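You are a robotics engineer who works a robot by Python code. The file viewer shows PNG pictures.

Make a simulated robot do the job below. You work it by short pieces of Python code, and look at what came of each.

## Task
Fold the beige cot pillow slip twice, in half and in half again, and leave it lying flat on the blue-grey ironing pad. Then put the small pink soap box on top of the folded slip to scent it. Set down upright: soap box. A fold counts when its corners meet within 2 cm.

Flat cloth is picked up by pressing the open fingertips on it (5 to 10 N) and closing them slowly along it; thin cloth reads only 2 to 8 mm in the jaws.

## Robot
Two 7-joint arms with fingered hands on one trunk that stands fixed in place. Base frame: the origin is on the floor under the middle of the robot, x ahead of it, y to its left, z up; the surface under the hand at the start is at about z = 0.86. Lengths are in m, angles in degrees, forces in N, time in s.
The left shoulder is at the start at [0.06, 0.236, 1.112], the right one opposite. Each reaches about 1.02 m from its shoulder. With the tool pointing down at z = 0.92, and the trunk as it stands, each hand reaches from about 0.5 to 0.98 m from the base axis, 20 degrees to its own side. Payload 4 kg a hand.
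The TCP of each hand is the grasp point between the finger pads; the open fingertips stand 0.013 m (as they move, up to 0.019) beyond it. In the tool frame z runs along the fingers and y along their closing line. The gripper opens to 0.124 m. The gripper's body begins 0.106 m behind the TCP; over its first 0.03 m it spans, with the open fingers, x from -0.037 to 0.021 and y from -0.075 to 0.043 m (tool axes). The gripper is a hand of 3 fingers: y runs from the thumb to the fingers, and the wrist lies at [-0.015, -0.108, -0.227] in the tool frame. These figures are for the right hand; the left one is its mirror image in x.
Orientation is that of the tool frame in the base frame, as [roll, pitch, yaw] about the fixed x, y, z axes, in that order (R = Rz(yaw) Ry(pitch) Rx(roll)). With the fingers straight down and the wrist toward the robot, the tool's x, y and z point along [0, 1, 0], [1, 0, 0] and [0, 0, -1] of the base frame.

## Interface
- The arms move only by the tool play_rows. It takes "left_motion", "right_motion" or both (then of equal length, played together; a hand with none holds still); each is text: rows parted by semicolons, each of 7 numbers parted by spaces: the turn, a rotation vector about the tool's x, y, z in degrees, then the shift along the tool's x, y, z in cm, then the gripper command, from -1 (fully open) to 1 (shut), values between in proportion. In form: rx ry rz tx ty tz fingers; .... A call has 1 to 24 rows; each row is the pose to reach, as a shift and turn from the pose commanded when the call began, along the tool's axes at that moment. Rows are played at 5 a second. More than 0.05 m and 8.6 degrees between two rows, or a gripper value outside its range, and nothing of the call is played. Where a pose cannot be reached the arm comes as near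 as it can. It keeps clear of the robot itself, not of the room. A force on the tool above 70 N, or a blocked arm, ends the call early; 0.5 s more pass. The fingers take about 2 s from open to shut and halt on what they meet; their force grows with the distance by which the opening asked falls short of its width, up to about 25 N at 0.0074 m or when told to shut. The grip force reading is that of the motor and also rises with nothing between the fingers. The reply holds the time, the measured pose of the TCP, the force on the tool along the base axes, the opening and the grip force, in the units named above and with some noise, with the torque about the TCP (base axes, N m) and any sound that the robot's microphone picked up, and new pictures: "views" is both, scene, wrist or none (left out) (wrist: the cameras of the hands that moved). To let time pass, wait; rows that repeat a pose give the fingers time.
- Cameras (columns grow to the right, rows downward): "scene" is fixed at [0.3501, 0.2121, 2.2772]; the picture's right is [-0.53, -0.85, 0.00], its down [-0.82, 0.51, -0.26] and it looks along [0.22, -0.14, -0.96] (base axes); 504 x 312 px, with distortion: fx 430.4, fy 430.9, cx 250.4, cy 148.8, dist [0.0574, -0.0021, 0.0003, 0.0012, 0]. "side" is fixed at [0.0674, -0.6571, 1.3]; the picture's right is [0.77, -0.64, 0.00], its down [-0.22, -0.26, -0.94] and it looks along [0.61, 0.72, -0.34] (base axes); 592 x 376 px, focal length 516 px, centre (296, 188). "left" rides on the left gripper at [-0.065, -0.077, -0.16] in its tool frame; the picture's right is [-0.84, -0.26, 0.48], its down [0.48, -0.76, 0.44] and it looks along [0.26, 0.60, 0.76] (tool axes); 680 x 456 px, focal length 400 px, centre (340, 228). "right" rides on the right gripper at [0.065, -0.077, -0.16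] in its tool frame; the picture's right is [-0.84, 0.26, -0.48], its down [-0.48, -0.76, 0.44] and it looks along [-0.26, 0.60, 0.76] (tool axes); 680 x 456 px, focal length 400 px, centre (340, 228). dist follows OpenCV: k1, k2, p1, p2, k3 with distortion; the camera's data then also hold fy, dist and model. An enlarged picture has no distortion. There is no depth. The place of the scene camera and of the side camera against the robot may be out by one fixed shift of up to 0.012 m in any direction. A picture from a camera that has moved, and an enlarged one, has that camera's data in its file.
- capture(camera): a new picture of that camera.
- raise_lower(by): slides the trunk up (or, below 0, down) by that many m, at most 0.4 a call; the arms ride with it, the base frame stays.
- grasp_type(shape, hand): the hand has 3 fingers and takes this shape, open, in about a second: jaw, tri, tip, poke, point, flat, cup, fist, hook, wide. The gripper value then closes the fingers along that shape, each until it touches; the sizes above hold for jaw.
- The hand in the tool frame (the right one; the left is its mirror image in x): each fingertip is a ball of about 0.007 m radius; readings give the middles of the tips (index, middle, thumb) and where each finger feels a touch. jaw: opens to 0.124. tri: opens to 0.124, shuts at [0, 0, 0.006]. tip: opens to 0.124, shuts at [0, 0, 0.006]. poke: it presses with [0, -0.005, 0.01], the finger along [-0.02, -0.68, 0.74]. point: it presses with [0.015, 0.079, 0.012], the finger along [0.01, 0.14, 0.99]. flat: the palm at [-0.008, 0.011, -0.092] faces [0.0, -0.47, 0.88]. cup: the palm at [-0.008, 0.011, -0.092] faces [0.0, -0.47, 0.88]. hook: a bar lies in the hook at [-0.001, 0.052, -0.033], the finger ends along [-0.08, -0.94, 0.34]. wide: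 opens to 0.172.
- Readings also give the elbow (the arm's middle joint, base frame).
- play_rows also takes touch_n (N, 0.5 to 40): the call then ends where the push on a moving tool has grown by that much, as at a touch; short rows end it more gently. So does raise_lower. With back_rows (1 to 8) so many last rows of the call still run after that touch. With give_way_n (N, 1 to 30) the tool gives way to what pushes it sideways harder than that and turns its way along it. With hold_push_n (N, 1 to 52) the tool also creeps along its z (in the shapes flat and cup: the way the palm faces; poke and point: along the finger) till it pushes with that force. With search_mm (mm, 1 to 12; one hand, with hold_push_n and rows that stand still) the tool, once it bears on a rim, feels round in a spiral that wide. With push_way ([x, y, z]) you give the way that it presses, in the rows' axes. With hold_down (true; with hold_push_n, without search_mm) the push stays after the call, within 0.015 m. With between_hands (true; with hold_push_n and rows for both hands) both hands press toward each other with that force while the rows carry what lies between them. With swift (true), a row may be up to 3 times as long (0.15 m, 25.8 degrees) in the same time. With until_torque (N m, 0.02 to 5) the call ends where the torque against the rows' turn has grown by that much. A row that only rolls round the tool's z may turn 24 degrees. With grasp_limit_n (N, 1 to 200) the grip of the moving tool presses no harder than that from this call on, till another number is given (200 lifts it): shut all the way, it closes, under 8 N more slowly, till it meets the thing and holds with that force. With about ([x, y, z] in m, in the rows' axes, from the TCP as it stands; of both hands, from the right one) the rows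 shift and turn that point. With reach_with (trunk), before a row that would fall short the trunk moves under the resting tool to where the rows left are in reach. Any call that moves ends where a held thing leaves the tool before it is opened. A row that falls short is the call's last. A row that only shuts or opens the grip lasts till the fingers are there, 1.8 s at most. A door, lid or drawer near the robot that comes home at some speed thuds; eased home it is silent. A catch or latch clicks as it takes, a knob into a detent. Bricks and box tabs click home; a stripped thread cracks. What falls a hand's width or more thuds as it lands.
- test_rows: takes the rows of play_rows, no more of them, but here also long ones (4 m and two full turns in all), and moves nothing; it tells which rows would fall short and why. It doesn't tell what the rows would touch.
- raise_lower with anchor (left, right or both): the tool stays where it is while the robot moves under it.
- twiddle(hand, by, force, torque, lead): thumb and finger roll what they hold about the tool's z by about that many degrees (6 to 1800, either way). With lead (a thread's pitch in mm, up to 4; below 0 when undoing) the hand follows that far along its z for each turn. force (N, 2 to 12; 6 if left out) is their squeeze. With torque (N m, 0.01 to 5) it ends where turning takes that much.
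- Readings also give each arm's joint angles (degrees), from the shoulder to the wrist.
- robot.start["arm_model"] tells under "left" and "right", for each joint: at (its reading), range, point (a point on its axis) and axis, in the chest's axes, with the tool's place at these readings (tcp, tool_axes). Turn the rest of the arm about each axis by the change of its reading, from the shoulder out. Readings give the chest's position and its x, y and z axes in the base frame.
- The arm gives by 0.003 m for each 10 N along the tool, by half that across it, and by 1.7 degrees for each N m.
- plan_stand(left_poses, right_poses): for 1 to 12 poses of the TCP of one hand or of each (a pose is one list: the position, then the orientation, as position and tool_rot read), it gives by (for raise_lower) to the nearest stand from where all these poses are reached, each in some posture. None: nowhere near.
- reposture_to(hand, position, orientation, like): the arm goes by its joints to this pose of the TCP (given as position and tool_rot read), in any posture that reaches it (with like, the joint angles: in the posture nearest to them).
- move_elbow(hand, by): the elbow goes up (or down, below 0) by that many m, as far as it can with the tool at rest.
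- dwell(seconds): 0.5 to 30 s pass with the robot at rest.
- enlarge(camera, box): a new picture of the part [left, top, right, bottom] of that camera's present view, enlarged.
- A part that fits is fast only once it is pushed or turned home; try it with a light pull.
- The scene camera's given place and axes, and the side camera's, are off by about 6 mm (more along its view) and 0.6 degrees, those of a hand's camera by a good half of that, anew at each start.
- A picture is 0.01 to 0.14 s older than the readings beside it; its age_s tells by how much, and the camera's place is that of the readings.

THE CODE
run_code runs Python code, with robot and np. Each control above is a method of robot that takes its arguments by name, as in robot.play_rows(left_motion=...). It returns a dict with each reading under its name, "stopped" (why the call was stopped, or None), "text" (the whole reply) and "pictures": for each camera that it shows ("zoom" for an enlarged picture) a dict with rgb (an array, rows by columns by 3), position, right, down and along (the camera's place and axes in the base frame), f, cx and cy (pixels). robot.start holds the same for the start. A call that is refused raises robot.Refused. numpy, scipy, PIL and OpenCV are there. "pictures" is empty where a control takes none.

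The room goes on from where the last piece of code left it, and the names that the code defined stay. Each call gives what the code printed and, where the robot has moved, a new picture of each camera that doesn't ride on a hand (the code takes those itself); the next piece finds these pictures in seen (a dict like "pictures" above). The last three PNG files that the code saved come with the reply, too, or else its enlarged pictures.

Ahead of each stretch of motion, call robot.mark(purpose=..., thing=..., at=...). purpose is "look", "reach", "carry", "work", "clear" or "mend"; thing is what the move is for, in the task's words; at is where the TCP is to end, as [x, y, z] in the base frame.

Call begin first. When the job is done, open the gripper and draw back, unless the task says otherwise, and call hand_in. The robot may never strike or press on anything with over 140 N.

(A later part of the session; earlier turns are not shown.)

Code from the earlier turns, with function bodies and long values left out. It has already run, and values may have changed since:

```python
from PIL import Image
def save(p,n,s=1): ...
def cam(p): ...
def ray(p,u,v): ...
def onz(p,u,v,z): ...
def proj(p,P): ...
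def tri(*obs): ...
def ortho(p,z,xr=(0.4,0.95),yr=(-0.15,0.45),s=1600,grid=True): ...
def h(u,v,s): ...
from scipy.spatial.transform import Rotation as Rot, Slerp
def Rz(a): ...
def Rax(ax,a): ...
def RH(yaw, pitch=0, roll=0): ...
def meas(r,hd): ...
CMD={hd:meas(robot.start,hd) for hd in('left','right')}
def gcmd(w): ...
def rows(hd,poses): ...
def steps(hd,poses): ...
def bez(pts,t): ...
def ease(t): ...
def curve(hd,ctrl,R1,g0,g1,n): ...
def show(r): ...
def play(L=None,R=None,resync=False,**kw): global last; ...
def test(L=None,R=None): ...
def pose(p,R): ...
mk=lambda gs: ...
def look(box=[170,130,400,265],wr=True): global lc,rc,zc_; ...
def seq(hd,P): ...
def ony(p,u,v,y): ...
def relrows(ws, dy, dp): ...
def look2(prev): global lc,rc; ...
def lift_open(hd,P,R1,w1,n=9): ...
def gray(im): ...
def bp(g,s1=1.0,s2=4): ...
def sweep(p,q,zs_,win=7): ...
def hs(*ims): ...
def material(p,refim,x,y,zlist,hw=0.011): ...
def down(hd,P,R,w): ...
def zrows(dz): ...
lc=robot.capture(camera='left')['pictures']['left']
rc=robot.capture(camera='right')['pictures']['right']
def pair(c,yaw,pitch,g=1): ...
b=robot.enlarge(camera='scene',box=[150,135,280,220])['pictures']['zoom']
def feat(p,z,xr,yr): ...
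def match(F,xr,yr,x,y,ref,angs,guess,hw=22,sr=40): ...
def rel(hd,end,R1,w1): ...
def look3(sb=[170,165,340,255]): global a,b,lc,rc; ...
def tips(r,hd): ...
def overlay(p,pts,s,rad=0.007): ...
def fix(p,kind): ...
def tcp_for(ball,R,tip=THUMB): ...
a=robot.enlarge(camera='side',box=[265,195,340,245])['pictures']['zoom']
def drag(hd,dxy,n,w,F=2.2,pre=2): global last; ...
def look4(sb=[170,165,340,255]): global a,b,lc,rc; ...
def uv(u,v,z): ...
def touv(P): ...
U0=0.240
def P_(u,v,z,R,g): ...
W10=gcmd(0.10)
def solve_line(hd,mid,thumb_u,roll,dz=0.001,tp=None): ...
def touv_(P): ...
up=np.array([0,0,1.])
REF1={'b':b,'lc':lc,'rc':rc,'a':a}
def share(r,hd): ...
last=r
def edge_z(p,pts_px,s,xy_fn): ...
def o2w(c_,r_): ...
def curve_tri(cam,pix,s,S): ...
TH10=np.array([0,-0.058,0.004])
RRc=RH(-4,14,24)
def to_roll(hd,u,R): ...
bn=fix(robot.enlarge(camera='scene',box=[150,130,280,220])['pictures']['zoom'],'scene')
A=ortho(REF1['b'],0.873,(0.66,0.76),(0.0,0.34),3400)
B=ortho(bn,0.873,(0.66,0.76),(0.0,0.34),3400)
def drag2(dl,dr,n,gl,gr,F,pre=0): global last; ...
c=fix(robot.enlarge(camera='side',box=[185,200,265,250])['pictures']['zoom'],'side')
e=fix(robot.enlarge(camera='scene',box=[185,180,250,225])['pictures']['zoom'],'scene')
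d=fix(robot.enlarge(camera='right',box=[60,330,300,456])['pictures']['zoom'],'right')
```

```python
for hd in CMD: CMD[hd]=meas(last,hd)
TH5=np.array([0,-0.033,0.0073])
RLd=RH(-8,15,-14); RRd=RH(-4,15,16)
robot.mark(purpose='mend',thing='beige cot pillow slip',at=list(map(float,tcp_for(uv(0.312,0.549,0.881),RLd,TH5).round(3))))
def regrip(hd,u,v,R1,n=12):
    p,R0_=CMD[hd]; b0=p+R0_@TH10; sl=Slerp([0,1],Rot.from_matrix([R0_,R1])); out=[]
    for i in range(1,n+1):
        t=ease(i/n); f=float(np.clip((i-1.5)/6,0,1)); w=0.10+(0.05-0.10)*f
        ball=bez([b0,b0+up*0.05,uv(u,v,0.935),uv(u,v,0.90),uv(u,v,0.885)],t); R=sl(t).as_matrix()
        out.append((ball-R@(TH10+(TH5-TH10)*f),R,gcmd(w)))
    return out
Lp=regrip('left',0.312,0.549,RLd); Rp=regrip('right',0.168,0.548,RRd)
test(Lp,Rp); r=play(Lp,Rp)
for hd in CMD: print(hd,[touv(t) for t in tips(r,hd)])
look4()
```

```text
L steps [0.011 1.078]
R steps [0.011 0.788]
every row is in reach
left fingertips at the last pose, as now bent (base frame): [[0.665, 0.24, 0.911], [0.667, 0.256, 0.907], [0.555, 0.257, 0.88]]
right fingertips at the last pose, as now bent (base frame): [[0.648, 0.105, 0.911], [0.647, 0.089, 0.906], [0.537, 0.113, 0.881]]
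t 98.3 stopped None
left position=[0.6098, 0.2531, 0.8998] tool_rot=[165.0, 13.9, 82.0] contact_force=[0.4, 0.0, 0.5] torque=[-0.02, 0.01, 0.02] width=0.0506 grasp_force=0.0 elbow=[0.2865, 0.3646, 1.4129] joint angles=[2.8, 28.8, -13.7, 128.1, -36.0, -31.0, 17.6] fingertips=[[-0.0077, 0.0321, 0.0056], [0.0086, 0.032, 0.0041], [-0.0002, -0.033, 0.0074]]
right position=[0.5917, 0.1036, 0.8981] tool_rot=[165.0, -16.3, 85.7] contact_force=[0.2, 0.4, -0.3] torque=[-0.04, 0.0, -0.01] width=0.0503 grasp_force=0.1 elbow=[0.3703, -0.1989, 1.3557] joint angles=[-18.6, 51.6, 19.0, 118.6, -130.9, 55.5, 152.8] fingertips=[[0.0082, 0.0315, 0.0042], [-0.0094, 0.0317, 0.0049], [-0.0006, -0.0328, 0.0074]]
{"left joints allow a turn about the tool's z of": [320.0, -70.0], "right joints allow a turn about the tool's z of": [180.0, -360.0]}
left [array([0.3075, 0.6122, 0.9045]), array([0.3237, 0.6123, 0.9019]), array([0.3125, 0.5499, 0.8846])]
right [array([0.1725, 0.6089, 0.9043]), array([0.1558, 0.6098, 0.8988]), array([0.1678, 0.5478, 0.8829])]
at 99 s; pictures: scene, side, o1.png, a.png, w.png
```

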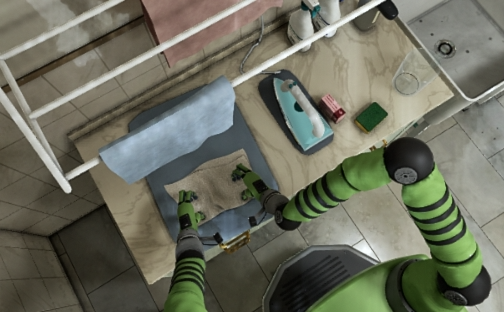

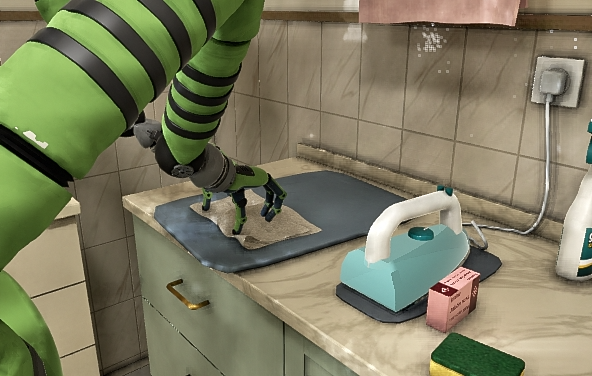

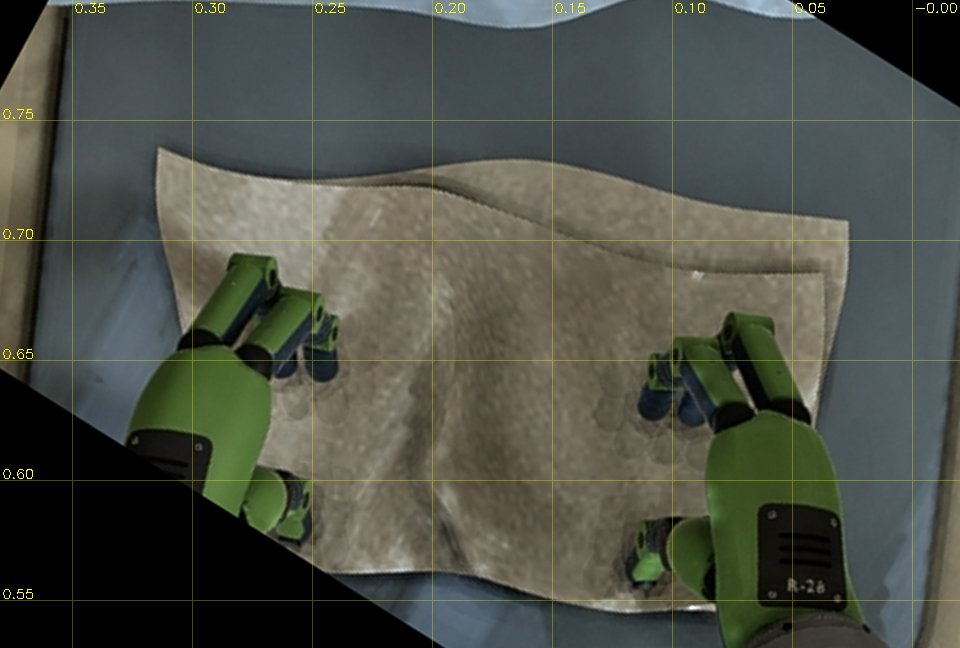

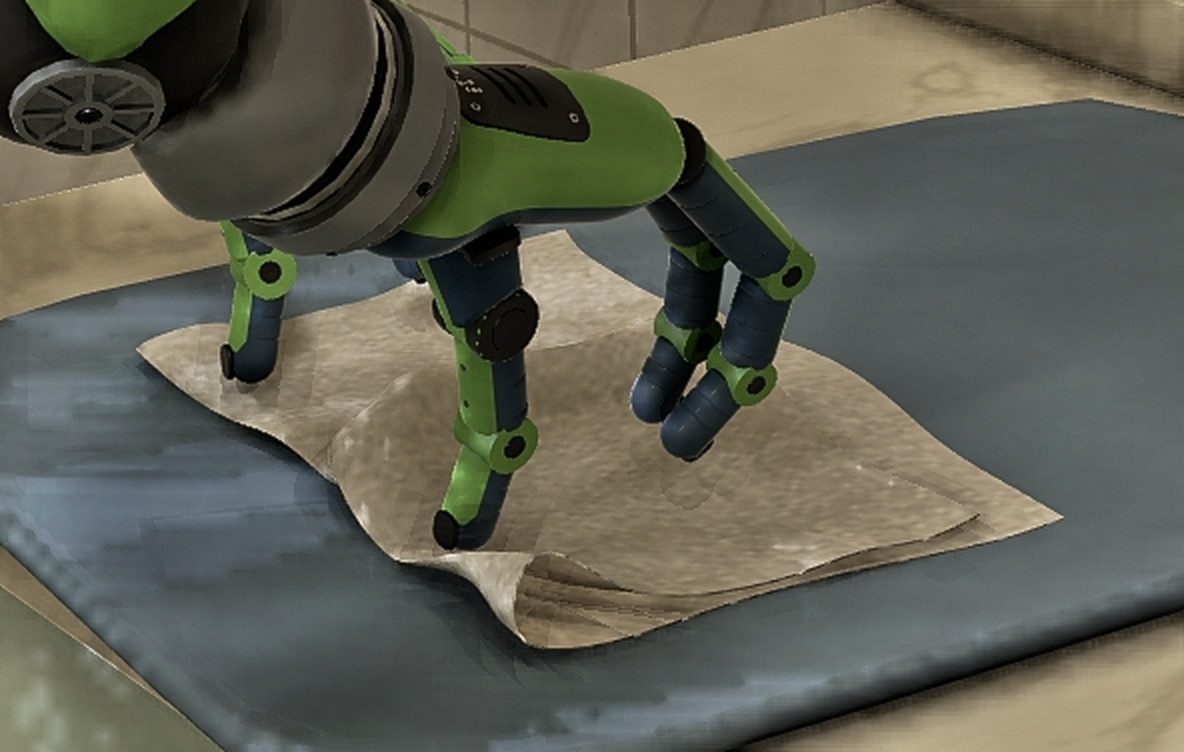

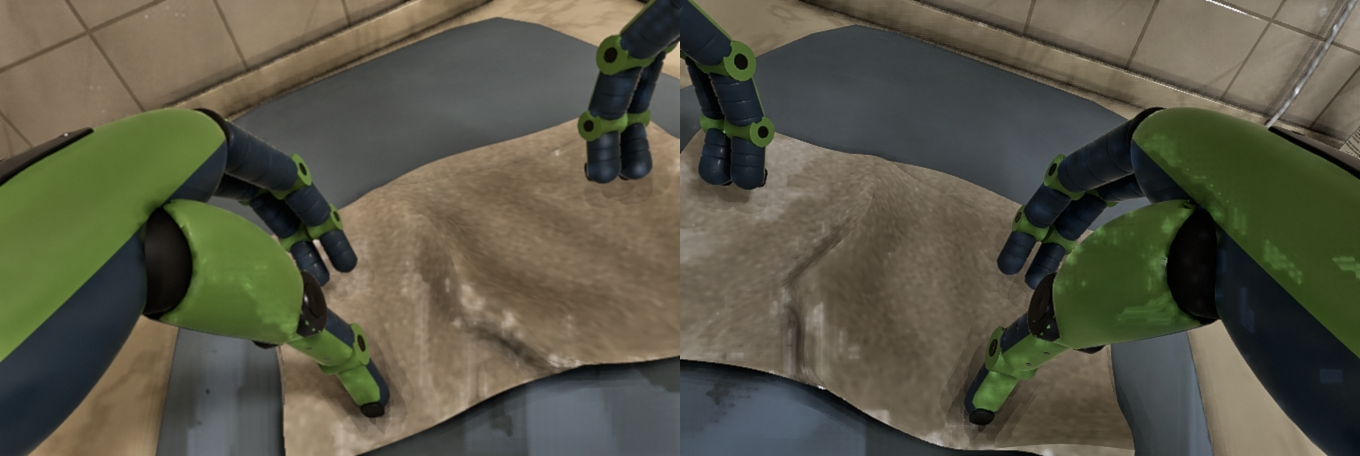

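```python
look4()
print(last['text'])
```

```text
time_s: 98.3
left_position: [0.6098, 0.2531, 0.8998]
left_tool_rot: [165.0, 13.9, 82.0]
left_contact_force: [0.4, 0.0, 0.5]
left_torque: [-0.02, 0.01, 0.02]
left_width: 0.0506
left_grasp_force: 0.0
left_shape: jaw
left_fingertips: [[-0.0077, 0.0321, 0.0056], [0.0086, 0.032, 0.0041], [-0.0002, -0.033, 0.0074]]
left_joint angles: [2.8, 28.8, -13.7, 128.1, -36.0, -31.0, 17.6]
left_elbow: [0.2865, 0.3646, 1.4129]
right_position: [0.5917, 0.1036, 0.8981]
right_tool_rot: [165.0, -16.3, 85.7]
right_contact_force: [0.2, 0.4, -0.3]
right_torque: [-0.04, 0.0, -0.01]
right_width: 0.0503
right_grasp_force: 0.1
right_shape: jaw
right_fingertips: [[0.0082, 0.0315, 0.0042], [-0.0094, 0.0317, 0.0049], [-0.0006, -0.0328, 0.0074]]
right_joint angles: [-18.6, 51.6, 19.0, 118.6, -130.9, 55.5, 152.8]
right_elbow: [0.3703, -0.1989, 1.3557]
left joints allow a turn about the tool's z of: [320.0, -70.0]
right joints allow a turn about the tool's z of: [180.0, -360.0]
trunk travel left (down, up): [-0.474, 0.116]
chest position: [0.0017, -0.0001, 1.11]
chest axes: [[1.0, 0.0, -0.0022], [0.0, 1.0, -0.0008], [0.0022, 0.0008, 1.0]]
at 99 s; pictures: o1.png, a.png, w.png
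```

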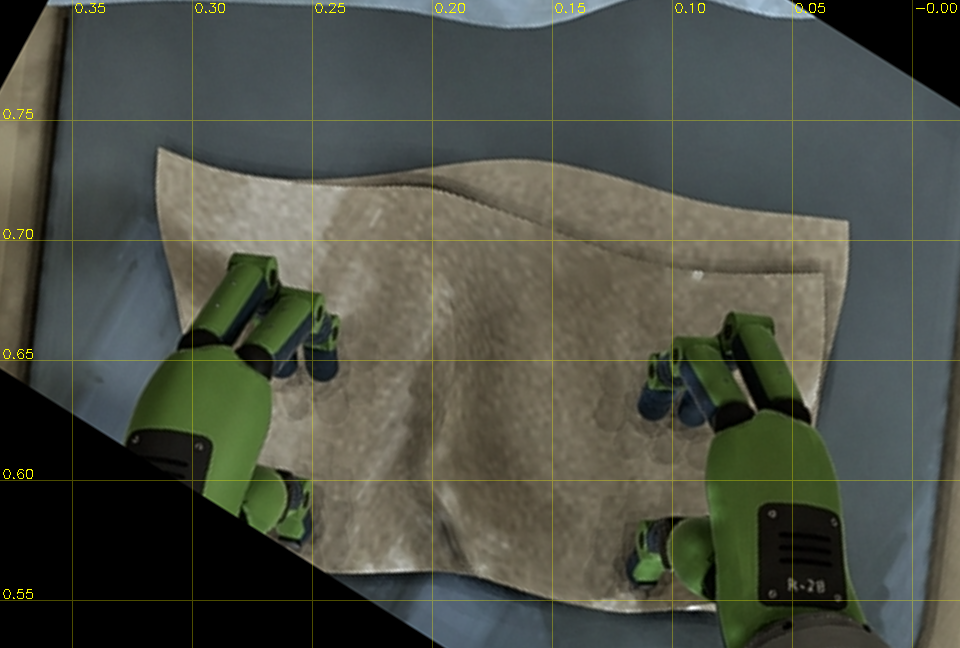

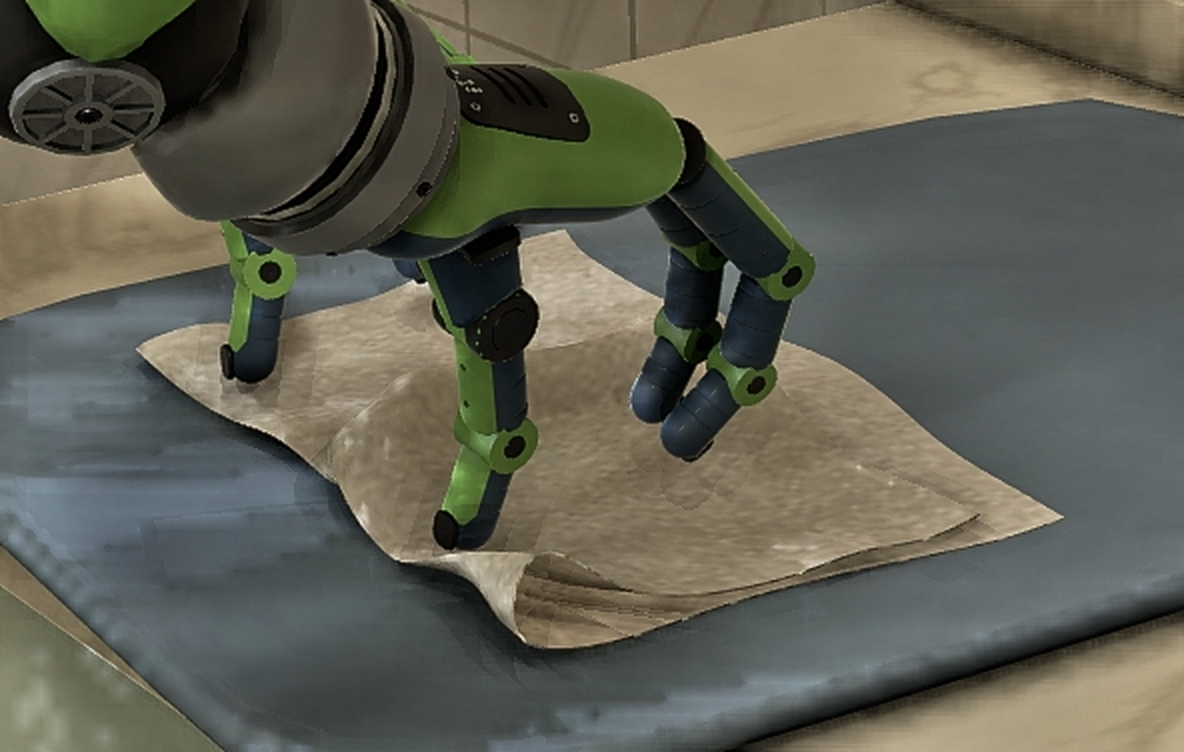

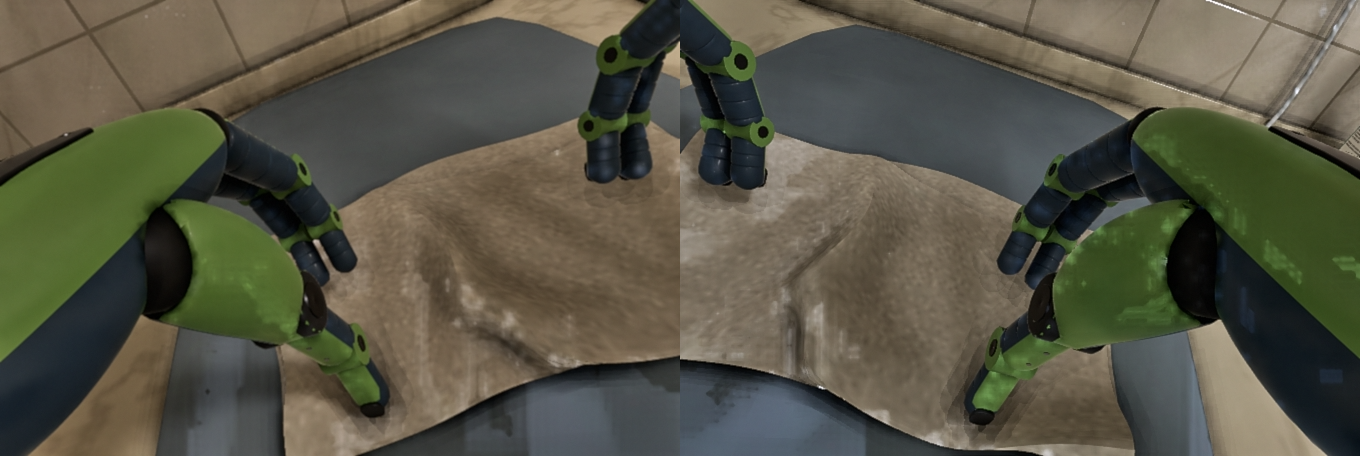

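```python
robot.mark(purpose='work',thing='beige cot pillow slip',at=[0.612,0.303,0.897])
r=drag2([0.002,0.050,0],[0.0,0.028,0],9,gcmd(0.05),gcmd(0.05),1.7,pre=4)
look4()
```

```text
t 101.8 stopped None
left position=[0.6152, 0.3002, 0.8952] tool_rot=[165.2, 14.3, 82.2] contact_force=[1.0, -5.0, 7.7] torque=[-0.09, 0.21, 0.12] width=0.05 grasp_force=0.1 elbow=[0.2779, 0.395, 1.4051] joint angles=[10.5, 28.6, -11.6, 124.7, -47.0, -29.8, 24.0] fingertips=[[-0.0077, 0.0321, 0.0056], [0.0086, 0.032, 0.0041], [-0.0011, -0.0327, 0.0067]]
right position=[0.5932, 0.1311, 0.8961] tool_rot=[165.0, -16.3, 85.7] contact_force=[-0.4, 0.8, 1.0] torque=[0.01, -0.01, -0.05] width=0.0508 grasp_force=0.0 elbow=[0.3758, -0.1767, 1.3454] joint angles=[-20.9, 54.3, 19.7, 115.0, -128.4, 56.3, 151.3] fingertips=[[0.0082, 0.0315, 0.0042], [-0.0094, 0.0317, 0.0049], [-0.0003, -0.0342, 0.007]]
{"left joints allow a turn about the tool's z of": [320.0, -100.0], "right joints allow a turn about the tool's z of": [170.0, -40.0]}
left [array([0.3551, 0.6127, 0.8998]), array([0.3712, 0.6127, 0.8972]), array([0.3591, 0.5504, 0.8811])]
right [array([0.2   , 0.6075, 0.9023]), array([0.1833, 0.6084, 0.8968]), array([0.1956, 0.5449, 0.881 ])]
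at 102 s; pictures: scene, side, o1.png, a.png, w.png
```

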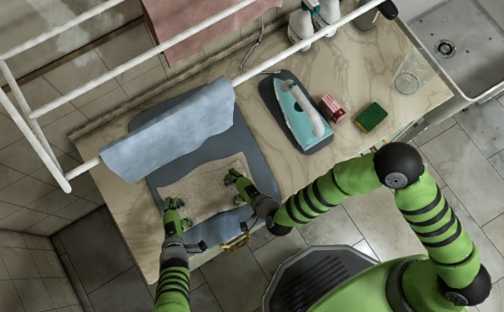

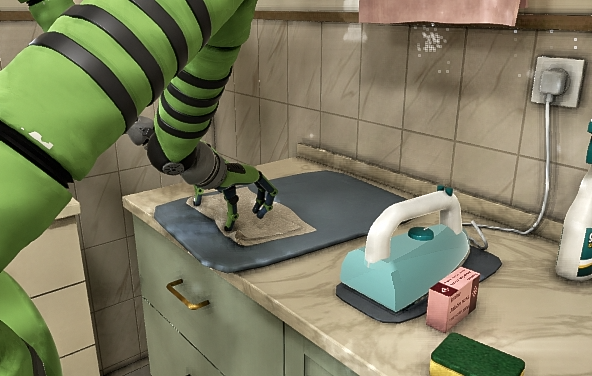

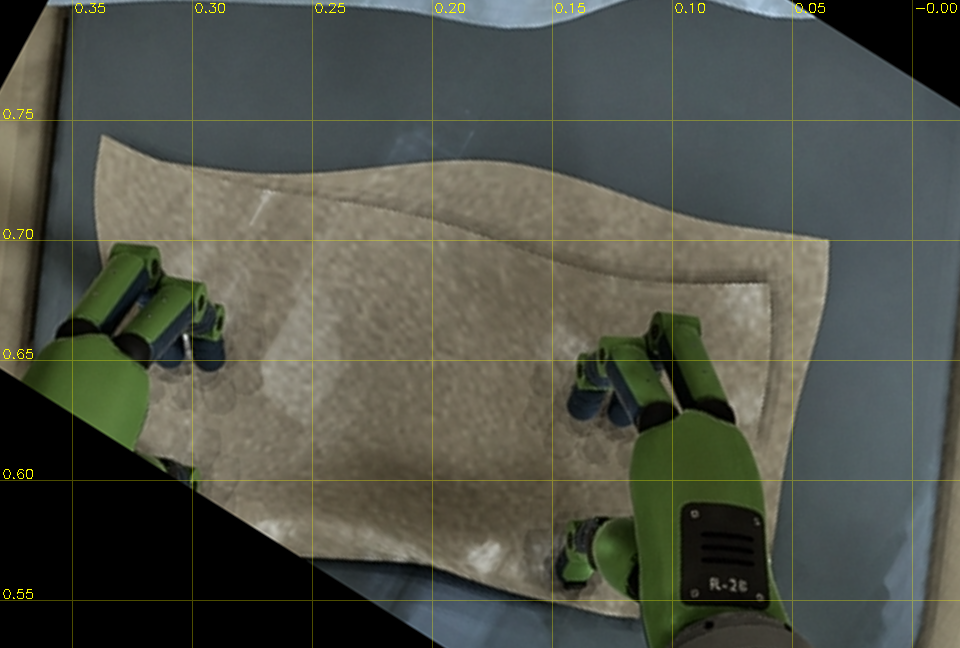

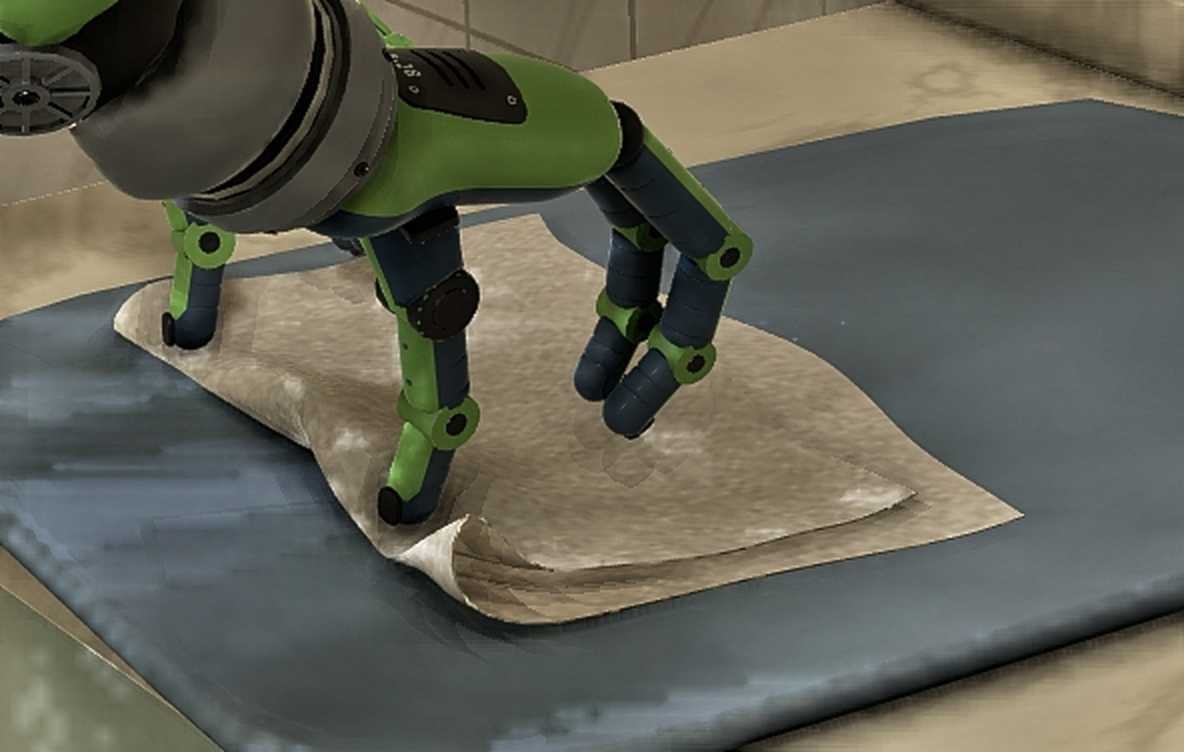

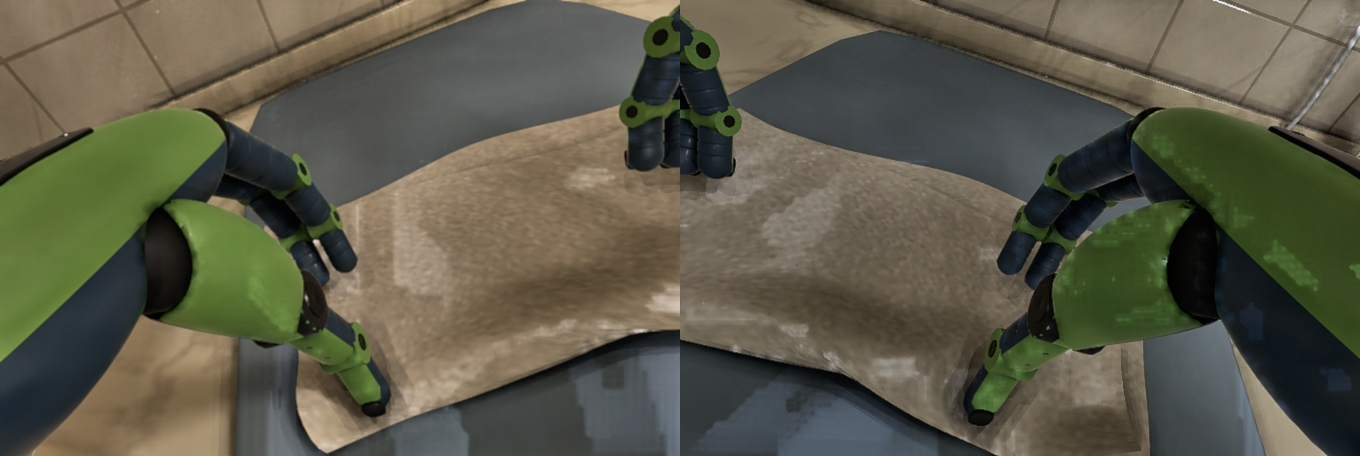

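```python
z1=fix(robot.enlarge(camera='left',box=[230,300,470,456])['pictures']['zoom'],'left'); save(z1,'z1.png',1.5)
z2=fix(robot.enlarge(camera='side',box=[175,175,275,240])['pictures']['zoom'],'side'); save(z2,'z2.png',2)
Image.fromarray(ortho(lc,0.877,(0.50,0.80),(0.10,0.42),2400)).save('o2.png')
print(z1['rgb'].shape,z2['rgb'].shape)
```

```text
(456, 680, 3) (376, 592, 3)
at 102 s; pictures: z1.png, z2.png, o2.png
```

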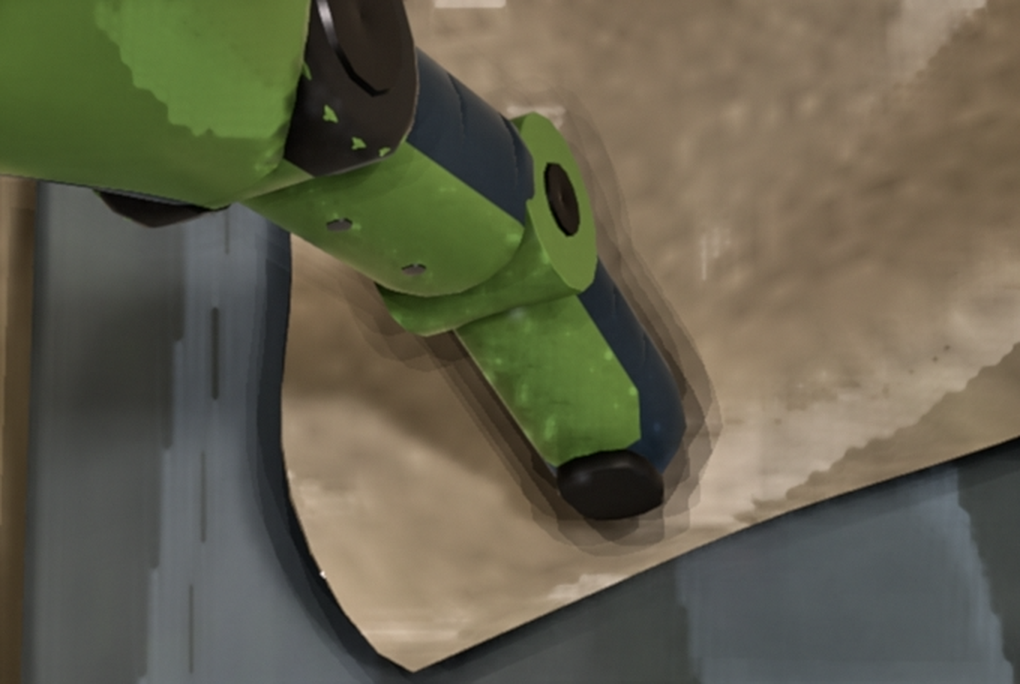

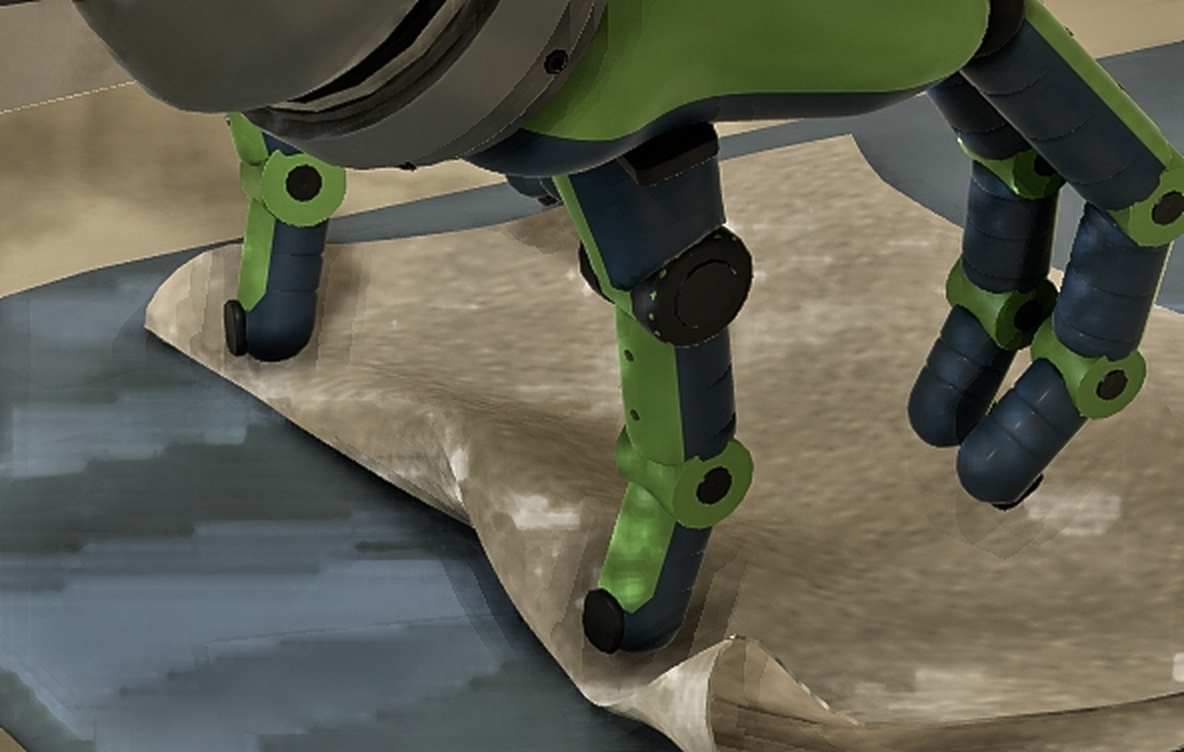

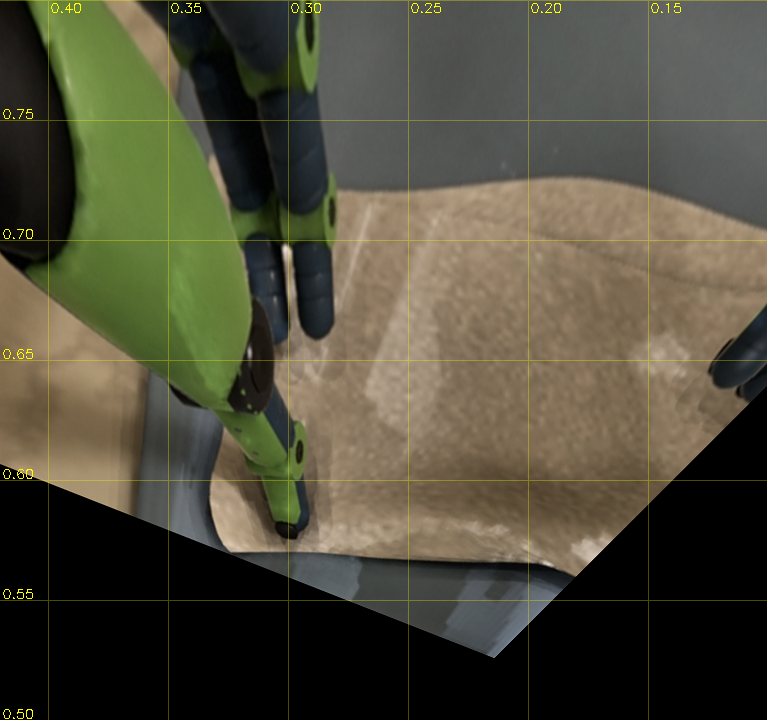

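```python
s1=fix(robot.enlarge(camera='scene',box=[215,60,375,190])['pictures']['zoom'],'scene')
Image.fromarray(ortho(s1,0.872,(0.48,0.92),(-0.42,0.10),1800)).save('o1.png')
s2=fix(robot.enlarge(camera='side',box=[215,170,515,350])['pictures']['zoom'],'side'); save(s2,'a.png',2)
Image.fromarray(ortho(s2,0.872,(0.45,0.92),(-0.22,0.16),1800)).save('o2.png')
```

```text
at 102 s; pictures: o1.png, a.png, o2.png
```

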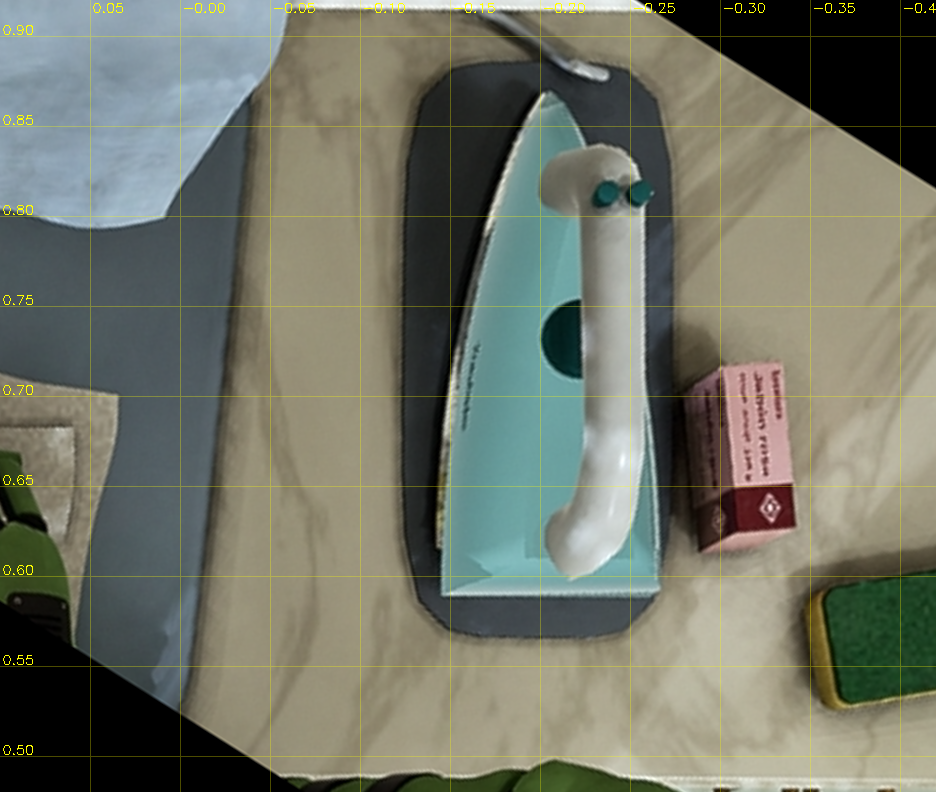

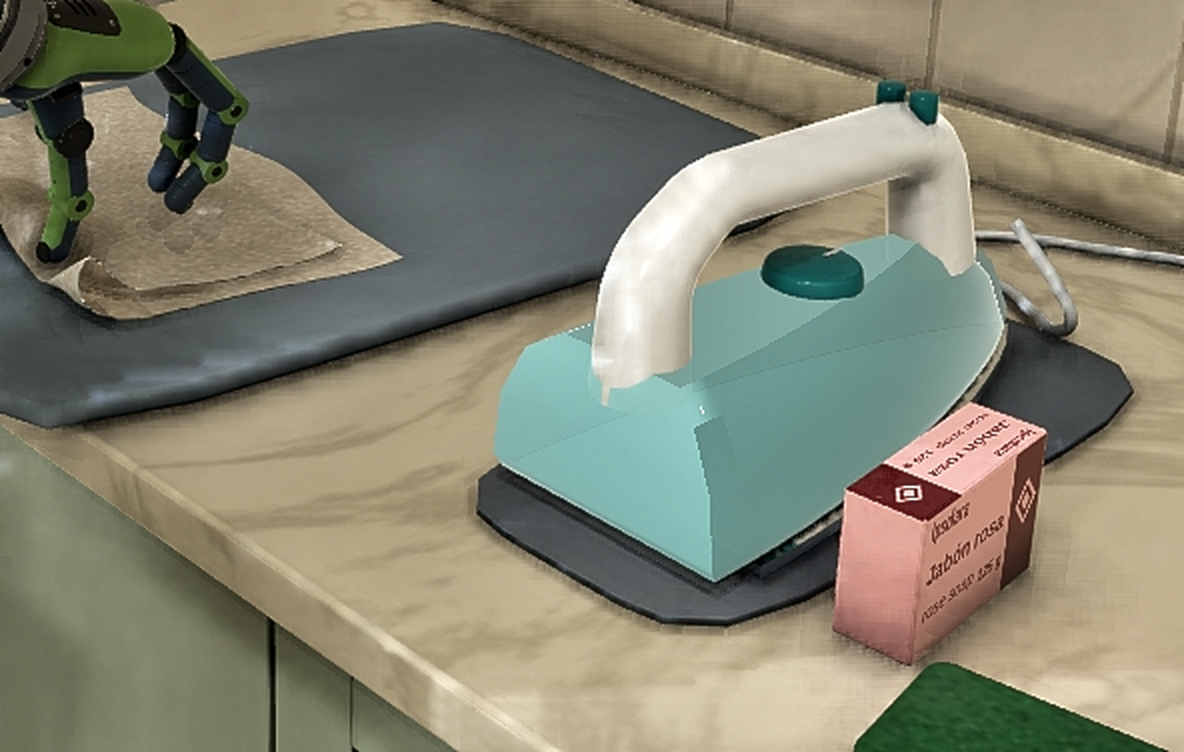

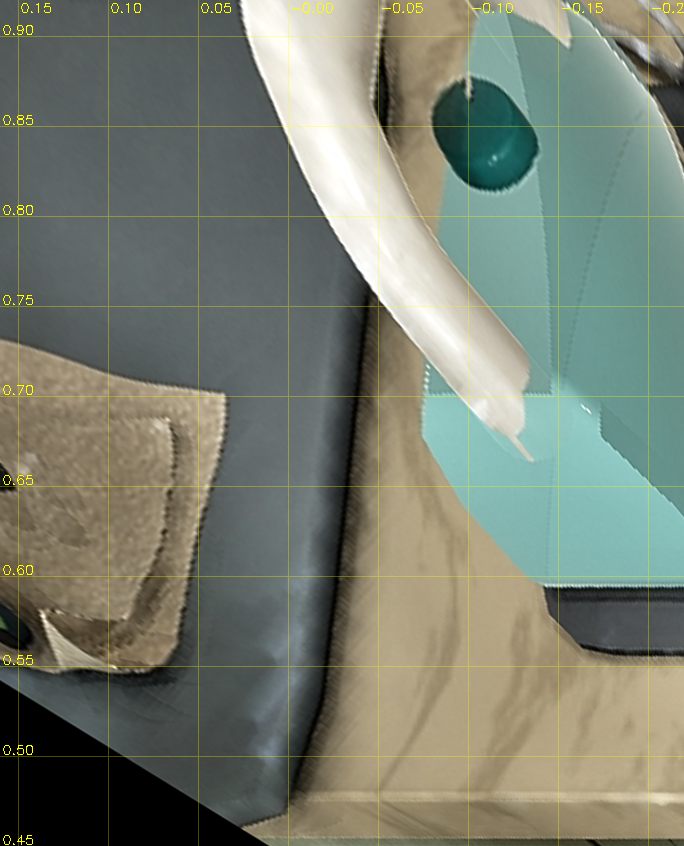

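```python
CMD['left']=meas(last,'left'); CMD['right']=meas(last,'right')
RLs=RH(-84,15,-10); print(TH5)
pl=tcp_for([0.696,0.075,0.887],RLs,TH5); print(pl)
RRw=RH(10,10,5); pr=np.array([0.505,0.030,0.945])
p0=CMD['left'][0]; q0=CMD['right'][0]
L=curve('left',[p0+[0,0,0.06],pl+[0,0.03,0.07],pl],RLs,gcmd(0.05),gcmd(0.05),15)
R=curve('right',[q0+[0,0,0.05],pr+[0.0,0.0,0.0],pr],RRw,gcmd(0.05),gcmd(0.05),10); R+= [R[-1]]*5
test(L,R)
```

```text
[ 0.     -0.033   0.0073]
[0.70182715 0.04546111 0.90235541]
L steps [0.032 6.349]
R steps [0.025 2.426]
every row is in reach
left fingertips at the last pose, as now bent (base frame): [[0.696, 0.014, 0.903], [0.712, 0.016, 0.9], [0.693, 0.076, 0.883]]
right fingertips at the last pose, as now bent (base frame): [[0.536, 0.045, 0.946], [0.539, 0.028, 0.944], [0.473, 0.027, 0.932]]
at 102 s; pictures: scene, side
```

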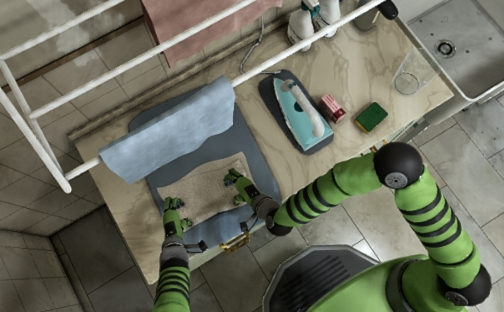

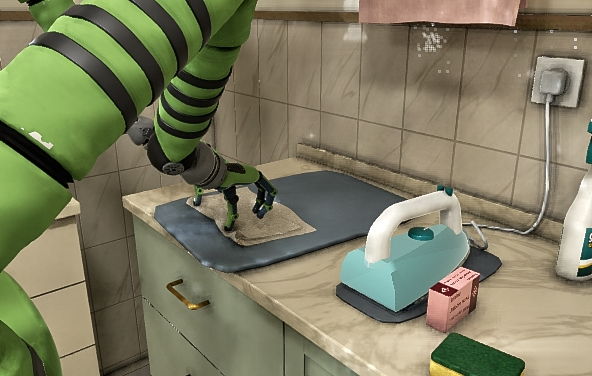

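```python
pl2=pl+[0.002,-0.001,0.003]
L=curve('left',[p0+[0,0,0.06],pl2+[0,0.03,0.07],pl2],RLs,gcmd(0.05),gcmd(0.05),15)
robot.mark(purpose='reach',thing='beige cot pillow slip',at=[float(x) for x in pl])
r=play(L,R,resync=True)
print(tips(r,'left').round(4))
def look5(sb=[200,170,370,280],xr=(0.52,0.80),yr=(-0.08,0.38)):
    global a,b,lc,rc
    b=fix(robot.enlarge(camera='scene',box=[150,115,295,220])['pictures']['zoom'],'scene')
    Image.fromarray(ortho(b,0.875,xr,yr,2400)).save('o1.png')
    a=fix(robot.enlarge(camera='side',box=sb)['pictures']['zoom'],'side'); save(a,'a.png',2)
    lc=fix(robot.capture(camera='left')['pictures']['left'],'left'); rc=fix(robot.capture(camera='right')['pictures']['right'],'right')
    Image.fromarray(hs(lc['rgb'],rc['rgb'])).save('w.png')
look5()
```

```text
t 105.6 stopped None
left position=[0.7009, 0.0449, 0.9] tool_rot=[165.5, 9.6, 6.1] contact_force=[0.0, -0.2, -0.6] torque=[-0.02, -0.01, 0.01] width=0.0495 grasp_force=0.0 elbow=[0.4174, 0.2657, 1.2878] joint angles=[-5.4, 58.1, -6.8, 71.9, -134.8, -59.8, 75.7] fingertips=[[-0.0077, 0.0321, 0.0056], [0.0086, 0.032, 0.0041], [-0.0003, -0.0329, 0.0067]]
right position=[0.506, 0.0298, 0.9456] tool_rot=[169.9, -5.2, 100.3] contact_force=[0.0, 0.7, 0.1] torque=[0.0, 0.03, 0.01] width=0.0499 grasp_force=0.0 elbow=[0.2968, -0.2679, 1.4304] joint angles=[-16.0, 33.6, 20.3, 134.4, -126.0, 43.8, 134.4] fingertips=[[0.0082, 0.0315, 0.0042], [-0.0094, 0.0317, 0.0049], [0.0001, -0.0333, 0.0071]]
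{"left joints allow a turn about the tool's z of": [60.0, -100.0], "right joints allow a turn about the tool's z of": [210.0, -360.0]}
[[0.6972 0.0118 0.9039]
 [0.7134 0.014  0.9026]
 [0.695  0.0746 0.8855]]
at 106 s; pictures: scene, side, o1.png, a.png, w.png
```

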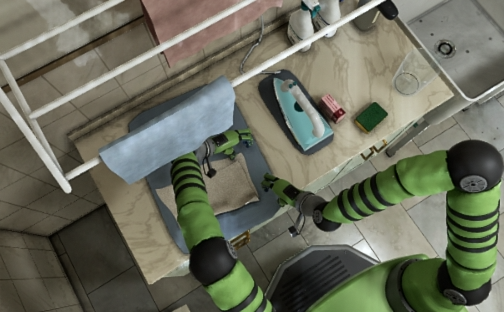

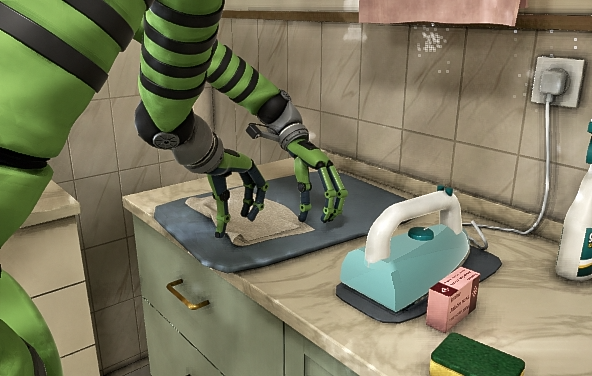

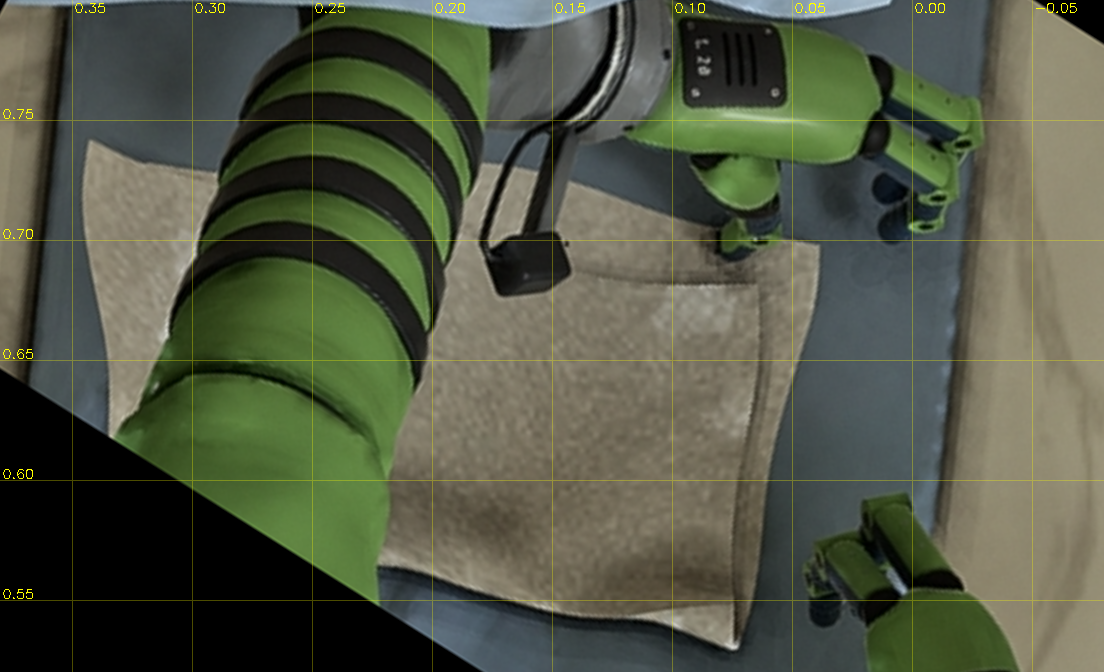

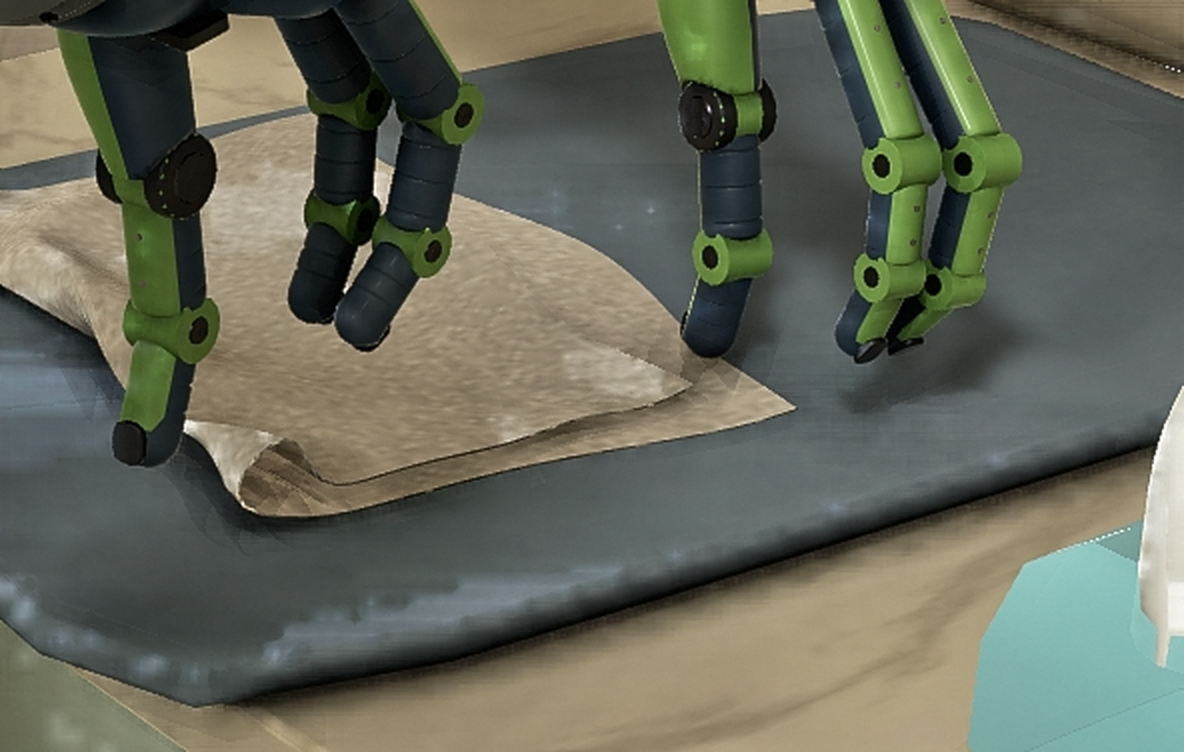

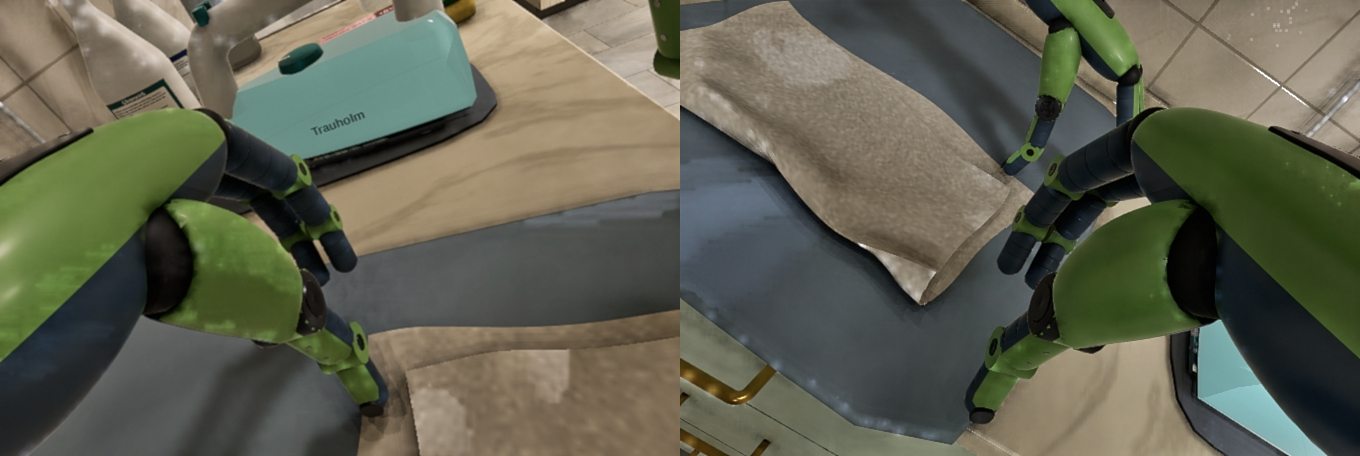

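```python
robot.mark(purpose='work',thing='beige cot pillow slip',at=[0.696,-0.010,0.895])
r=drag('left',[-0.004,-0.055],10,0.05,F=2.2,pre=4)
look5()
```

```text
t 108.9 stopped None
left position=[0.6967, -0.0112, 0.8955] tool_rot=[165.5, 9.6, 6.1] contact_force=[-0.9, 0.1, 0.8] torque=[0.02, 0.01, -0.02] width=0.0495 grasp_force=0.0 elbow=[0.4187, 0.2384, 1.2857] joint angles=[-9.5, 60.1, -6.6, 71.6, -132.8, -56.2, 77.4] fingertips=[[-0.0077, 0.0321, 0.0056], [0.0086, 0.032, 0.0041], [-0.0003, -0.0329, 0.0067]]
right position=[0.5061, 0.0296, 0.9456] tool_rot=[169.9, -5.2, 100.3] contact_force=[0.0, 0.1, 0.3] torque=[0.0, 0.01, 0.01] width=0.0499 grasp_force=0.1 elbow=[0.2968, -0.2679, 1.4304] joint angles=[-16.0, 33.6, 20.3, 134.4, -126.0, 43.8, 134.4] fingertips=[[0.0082, 0.0315, 0.0042], [-0.0094, 0.0317, 0.0049], [0.0001, -0.0333, 0.0071]]
{"left joints allow a turn about the tool's z of": [60.0, -90.0]}
[[ 0.693  -0.0443  0.8994]
 [ 0.7092 -0.0421  0.8981]
 [ 0.6908  0.0185  0.881 ]]
at 109 s; pictures: scene, side, o1.png, a.png, w.png
```

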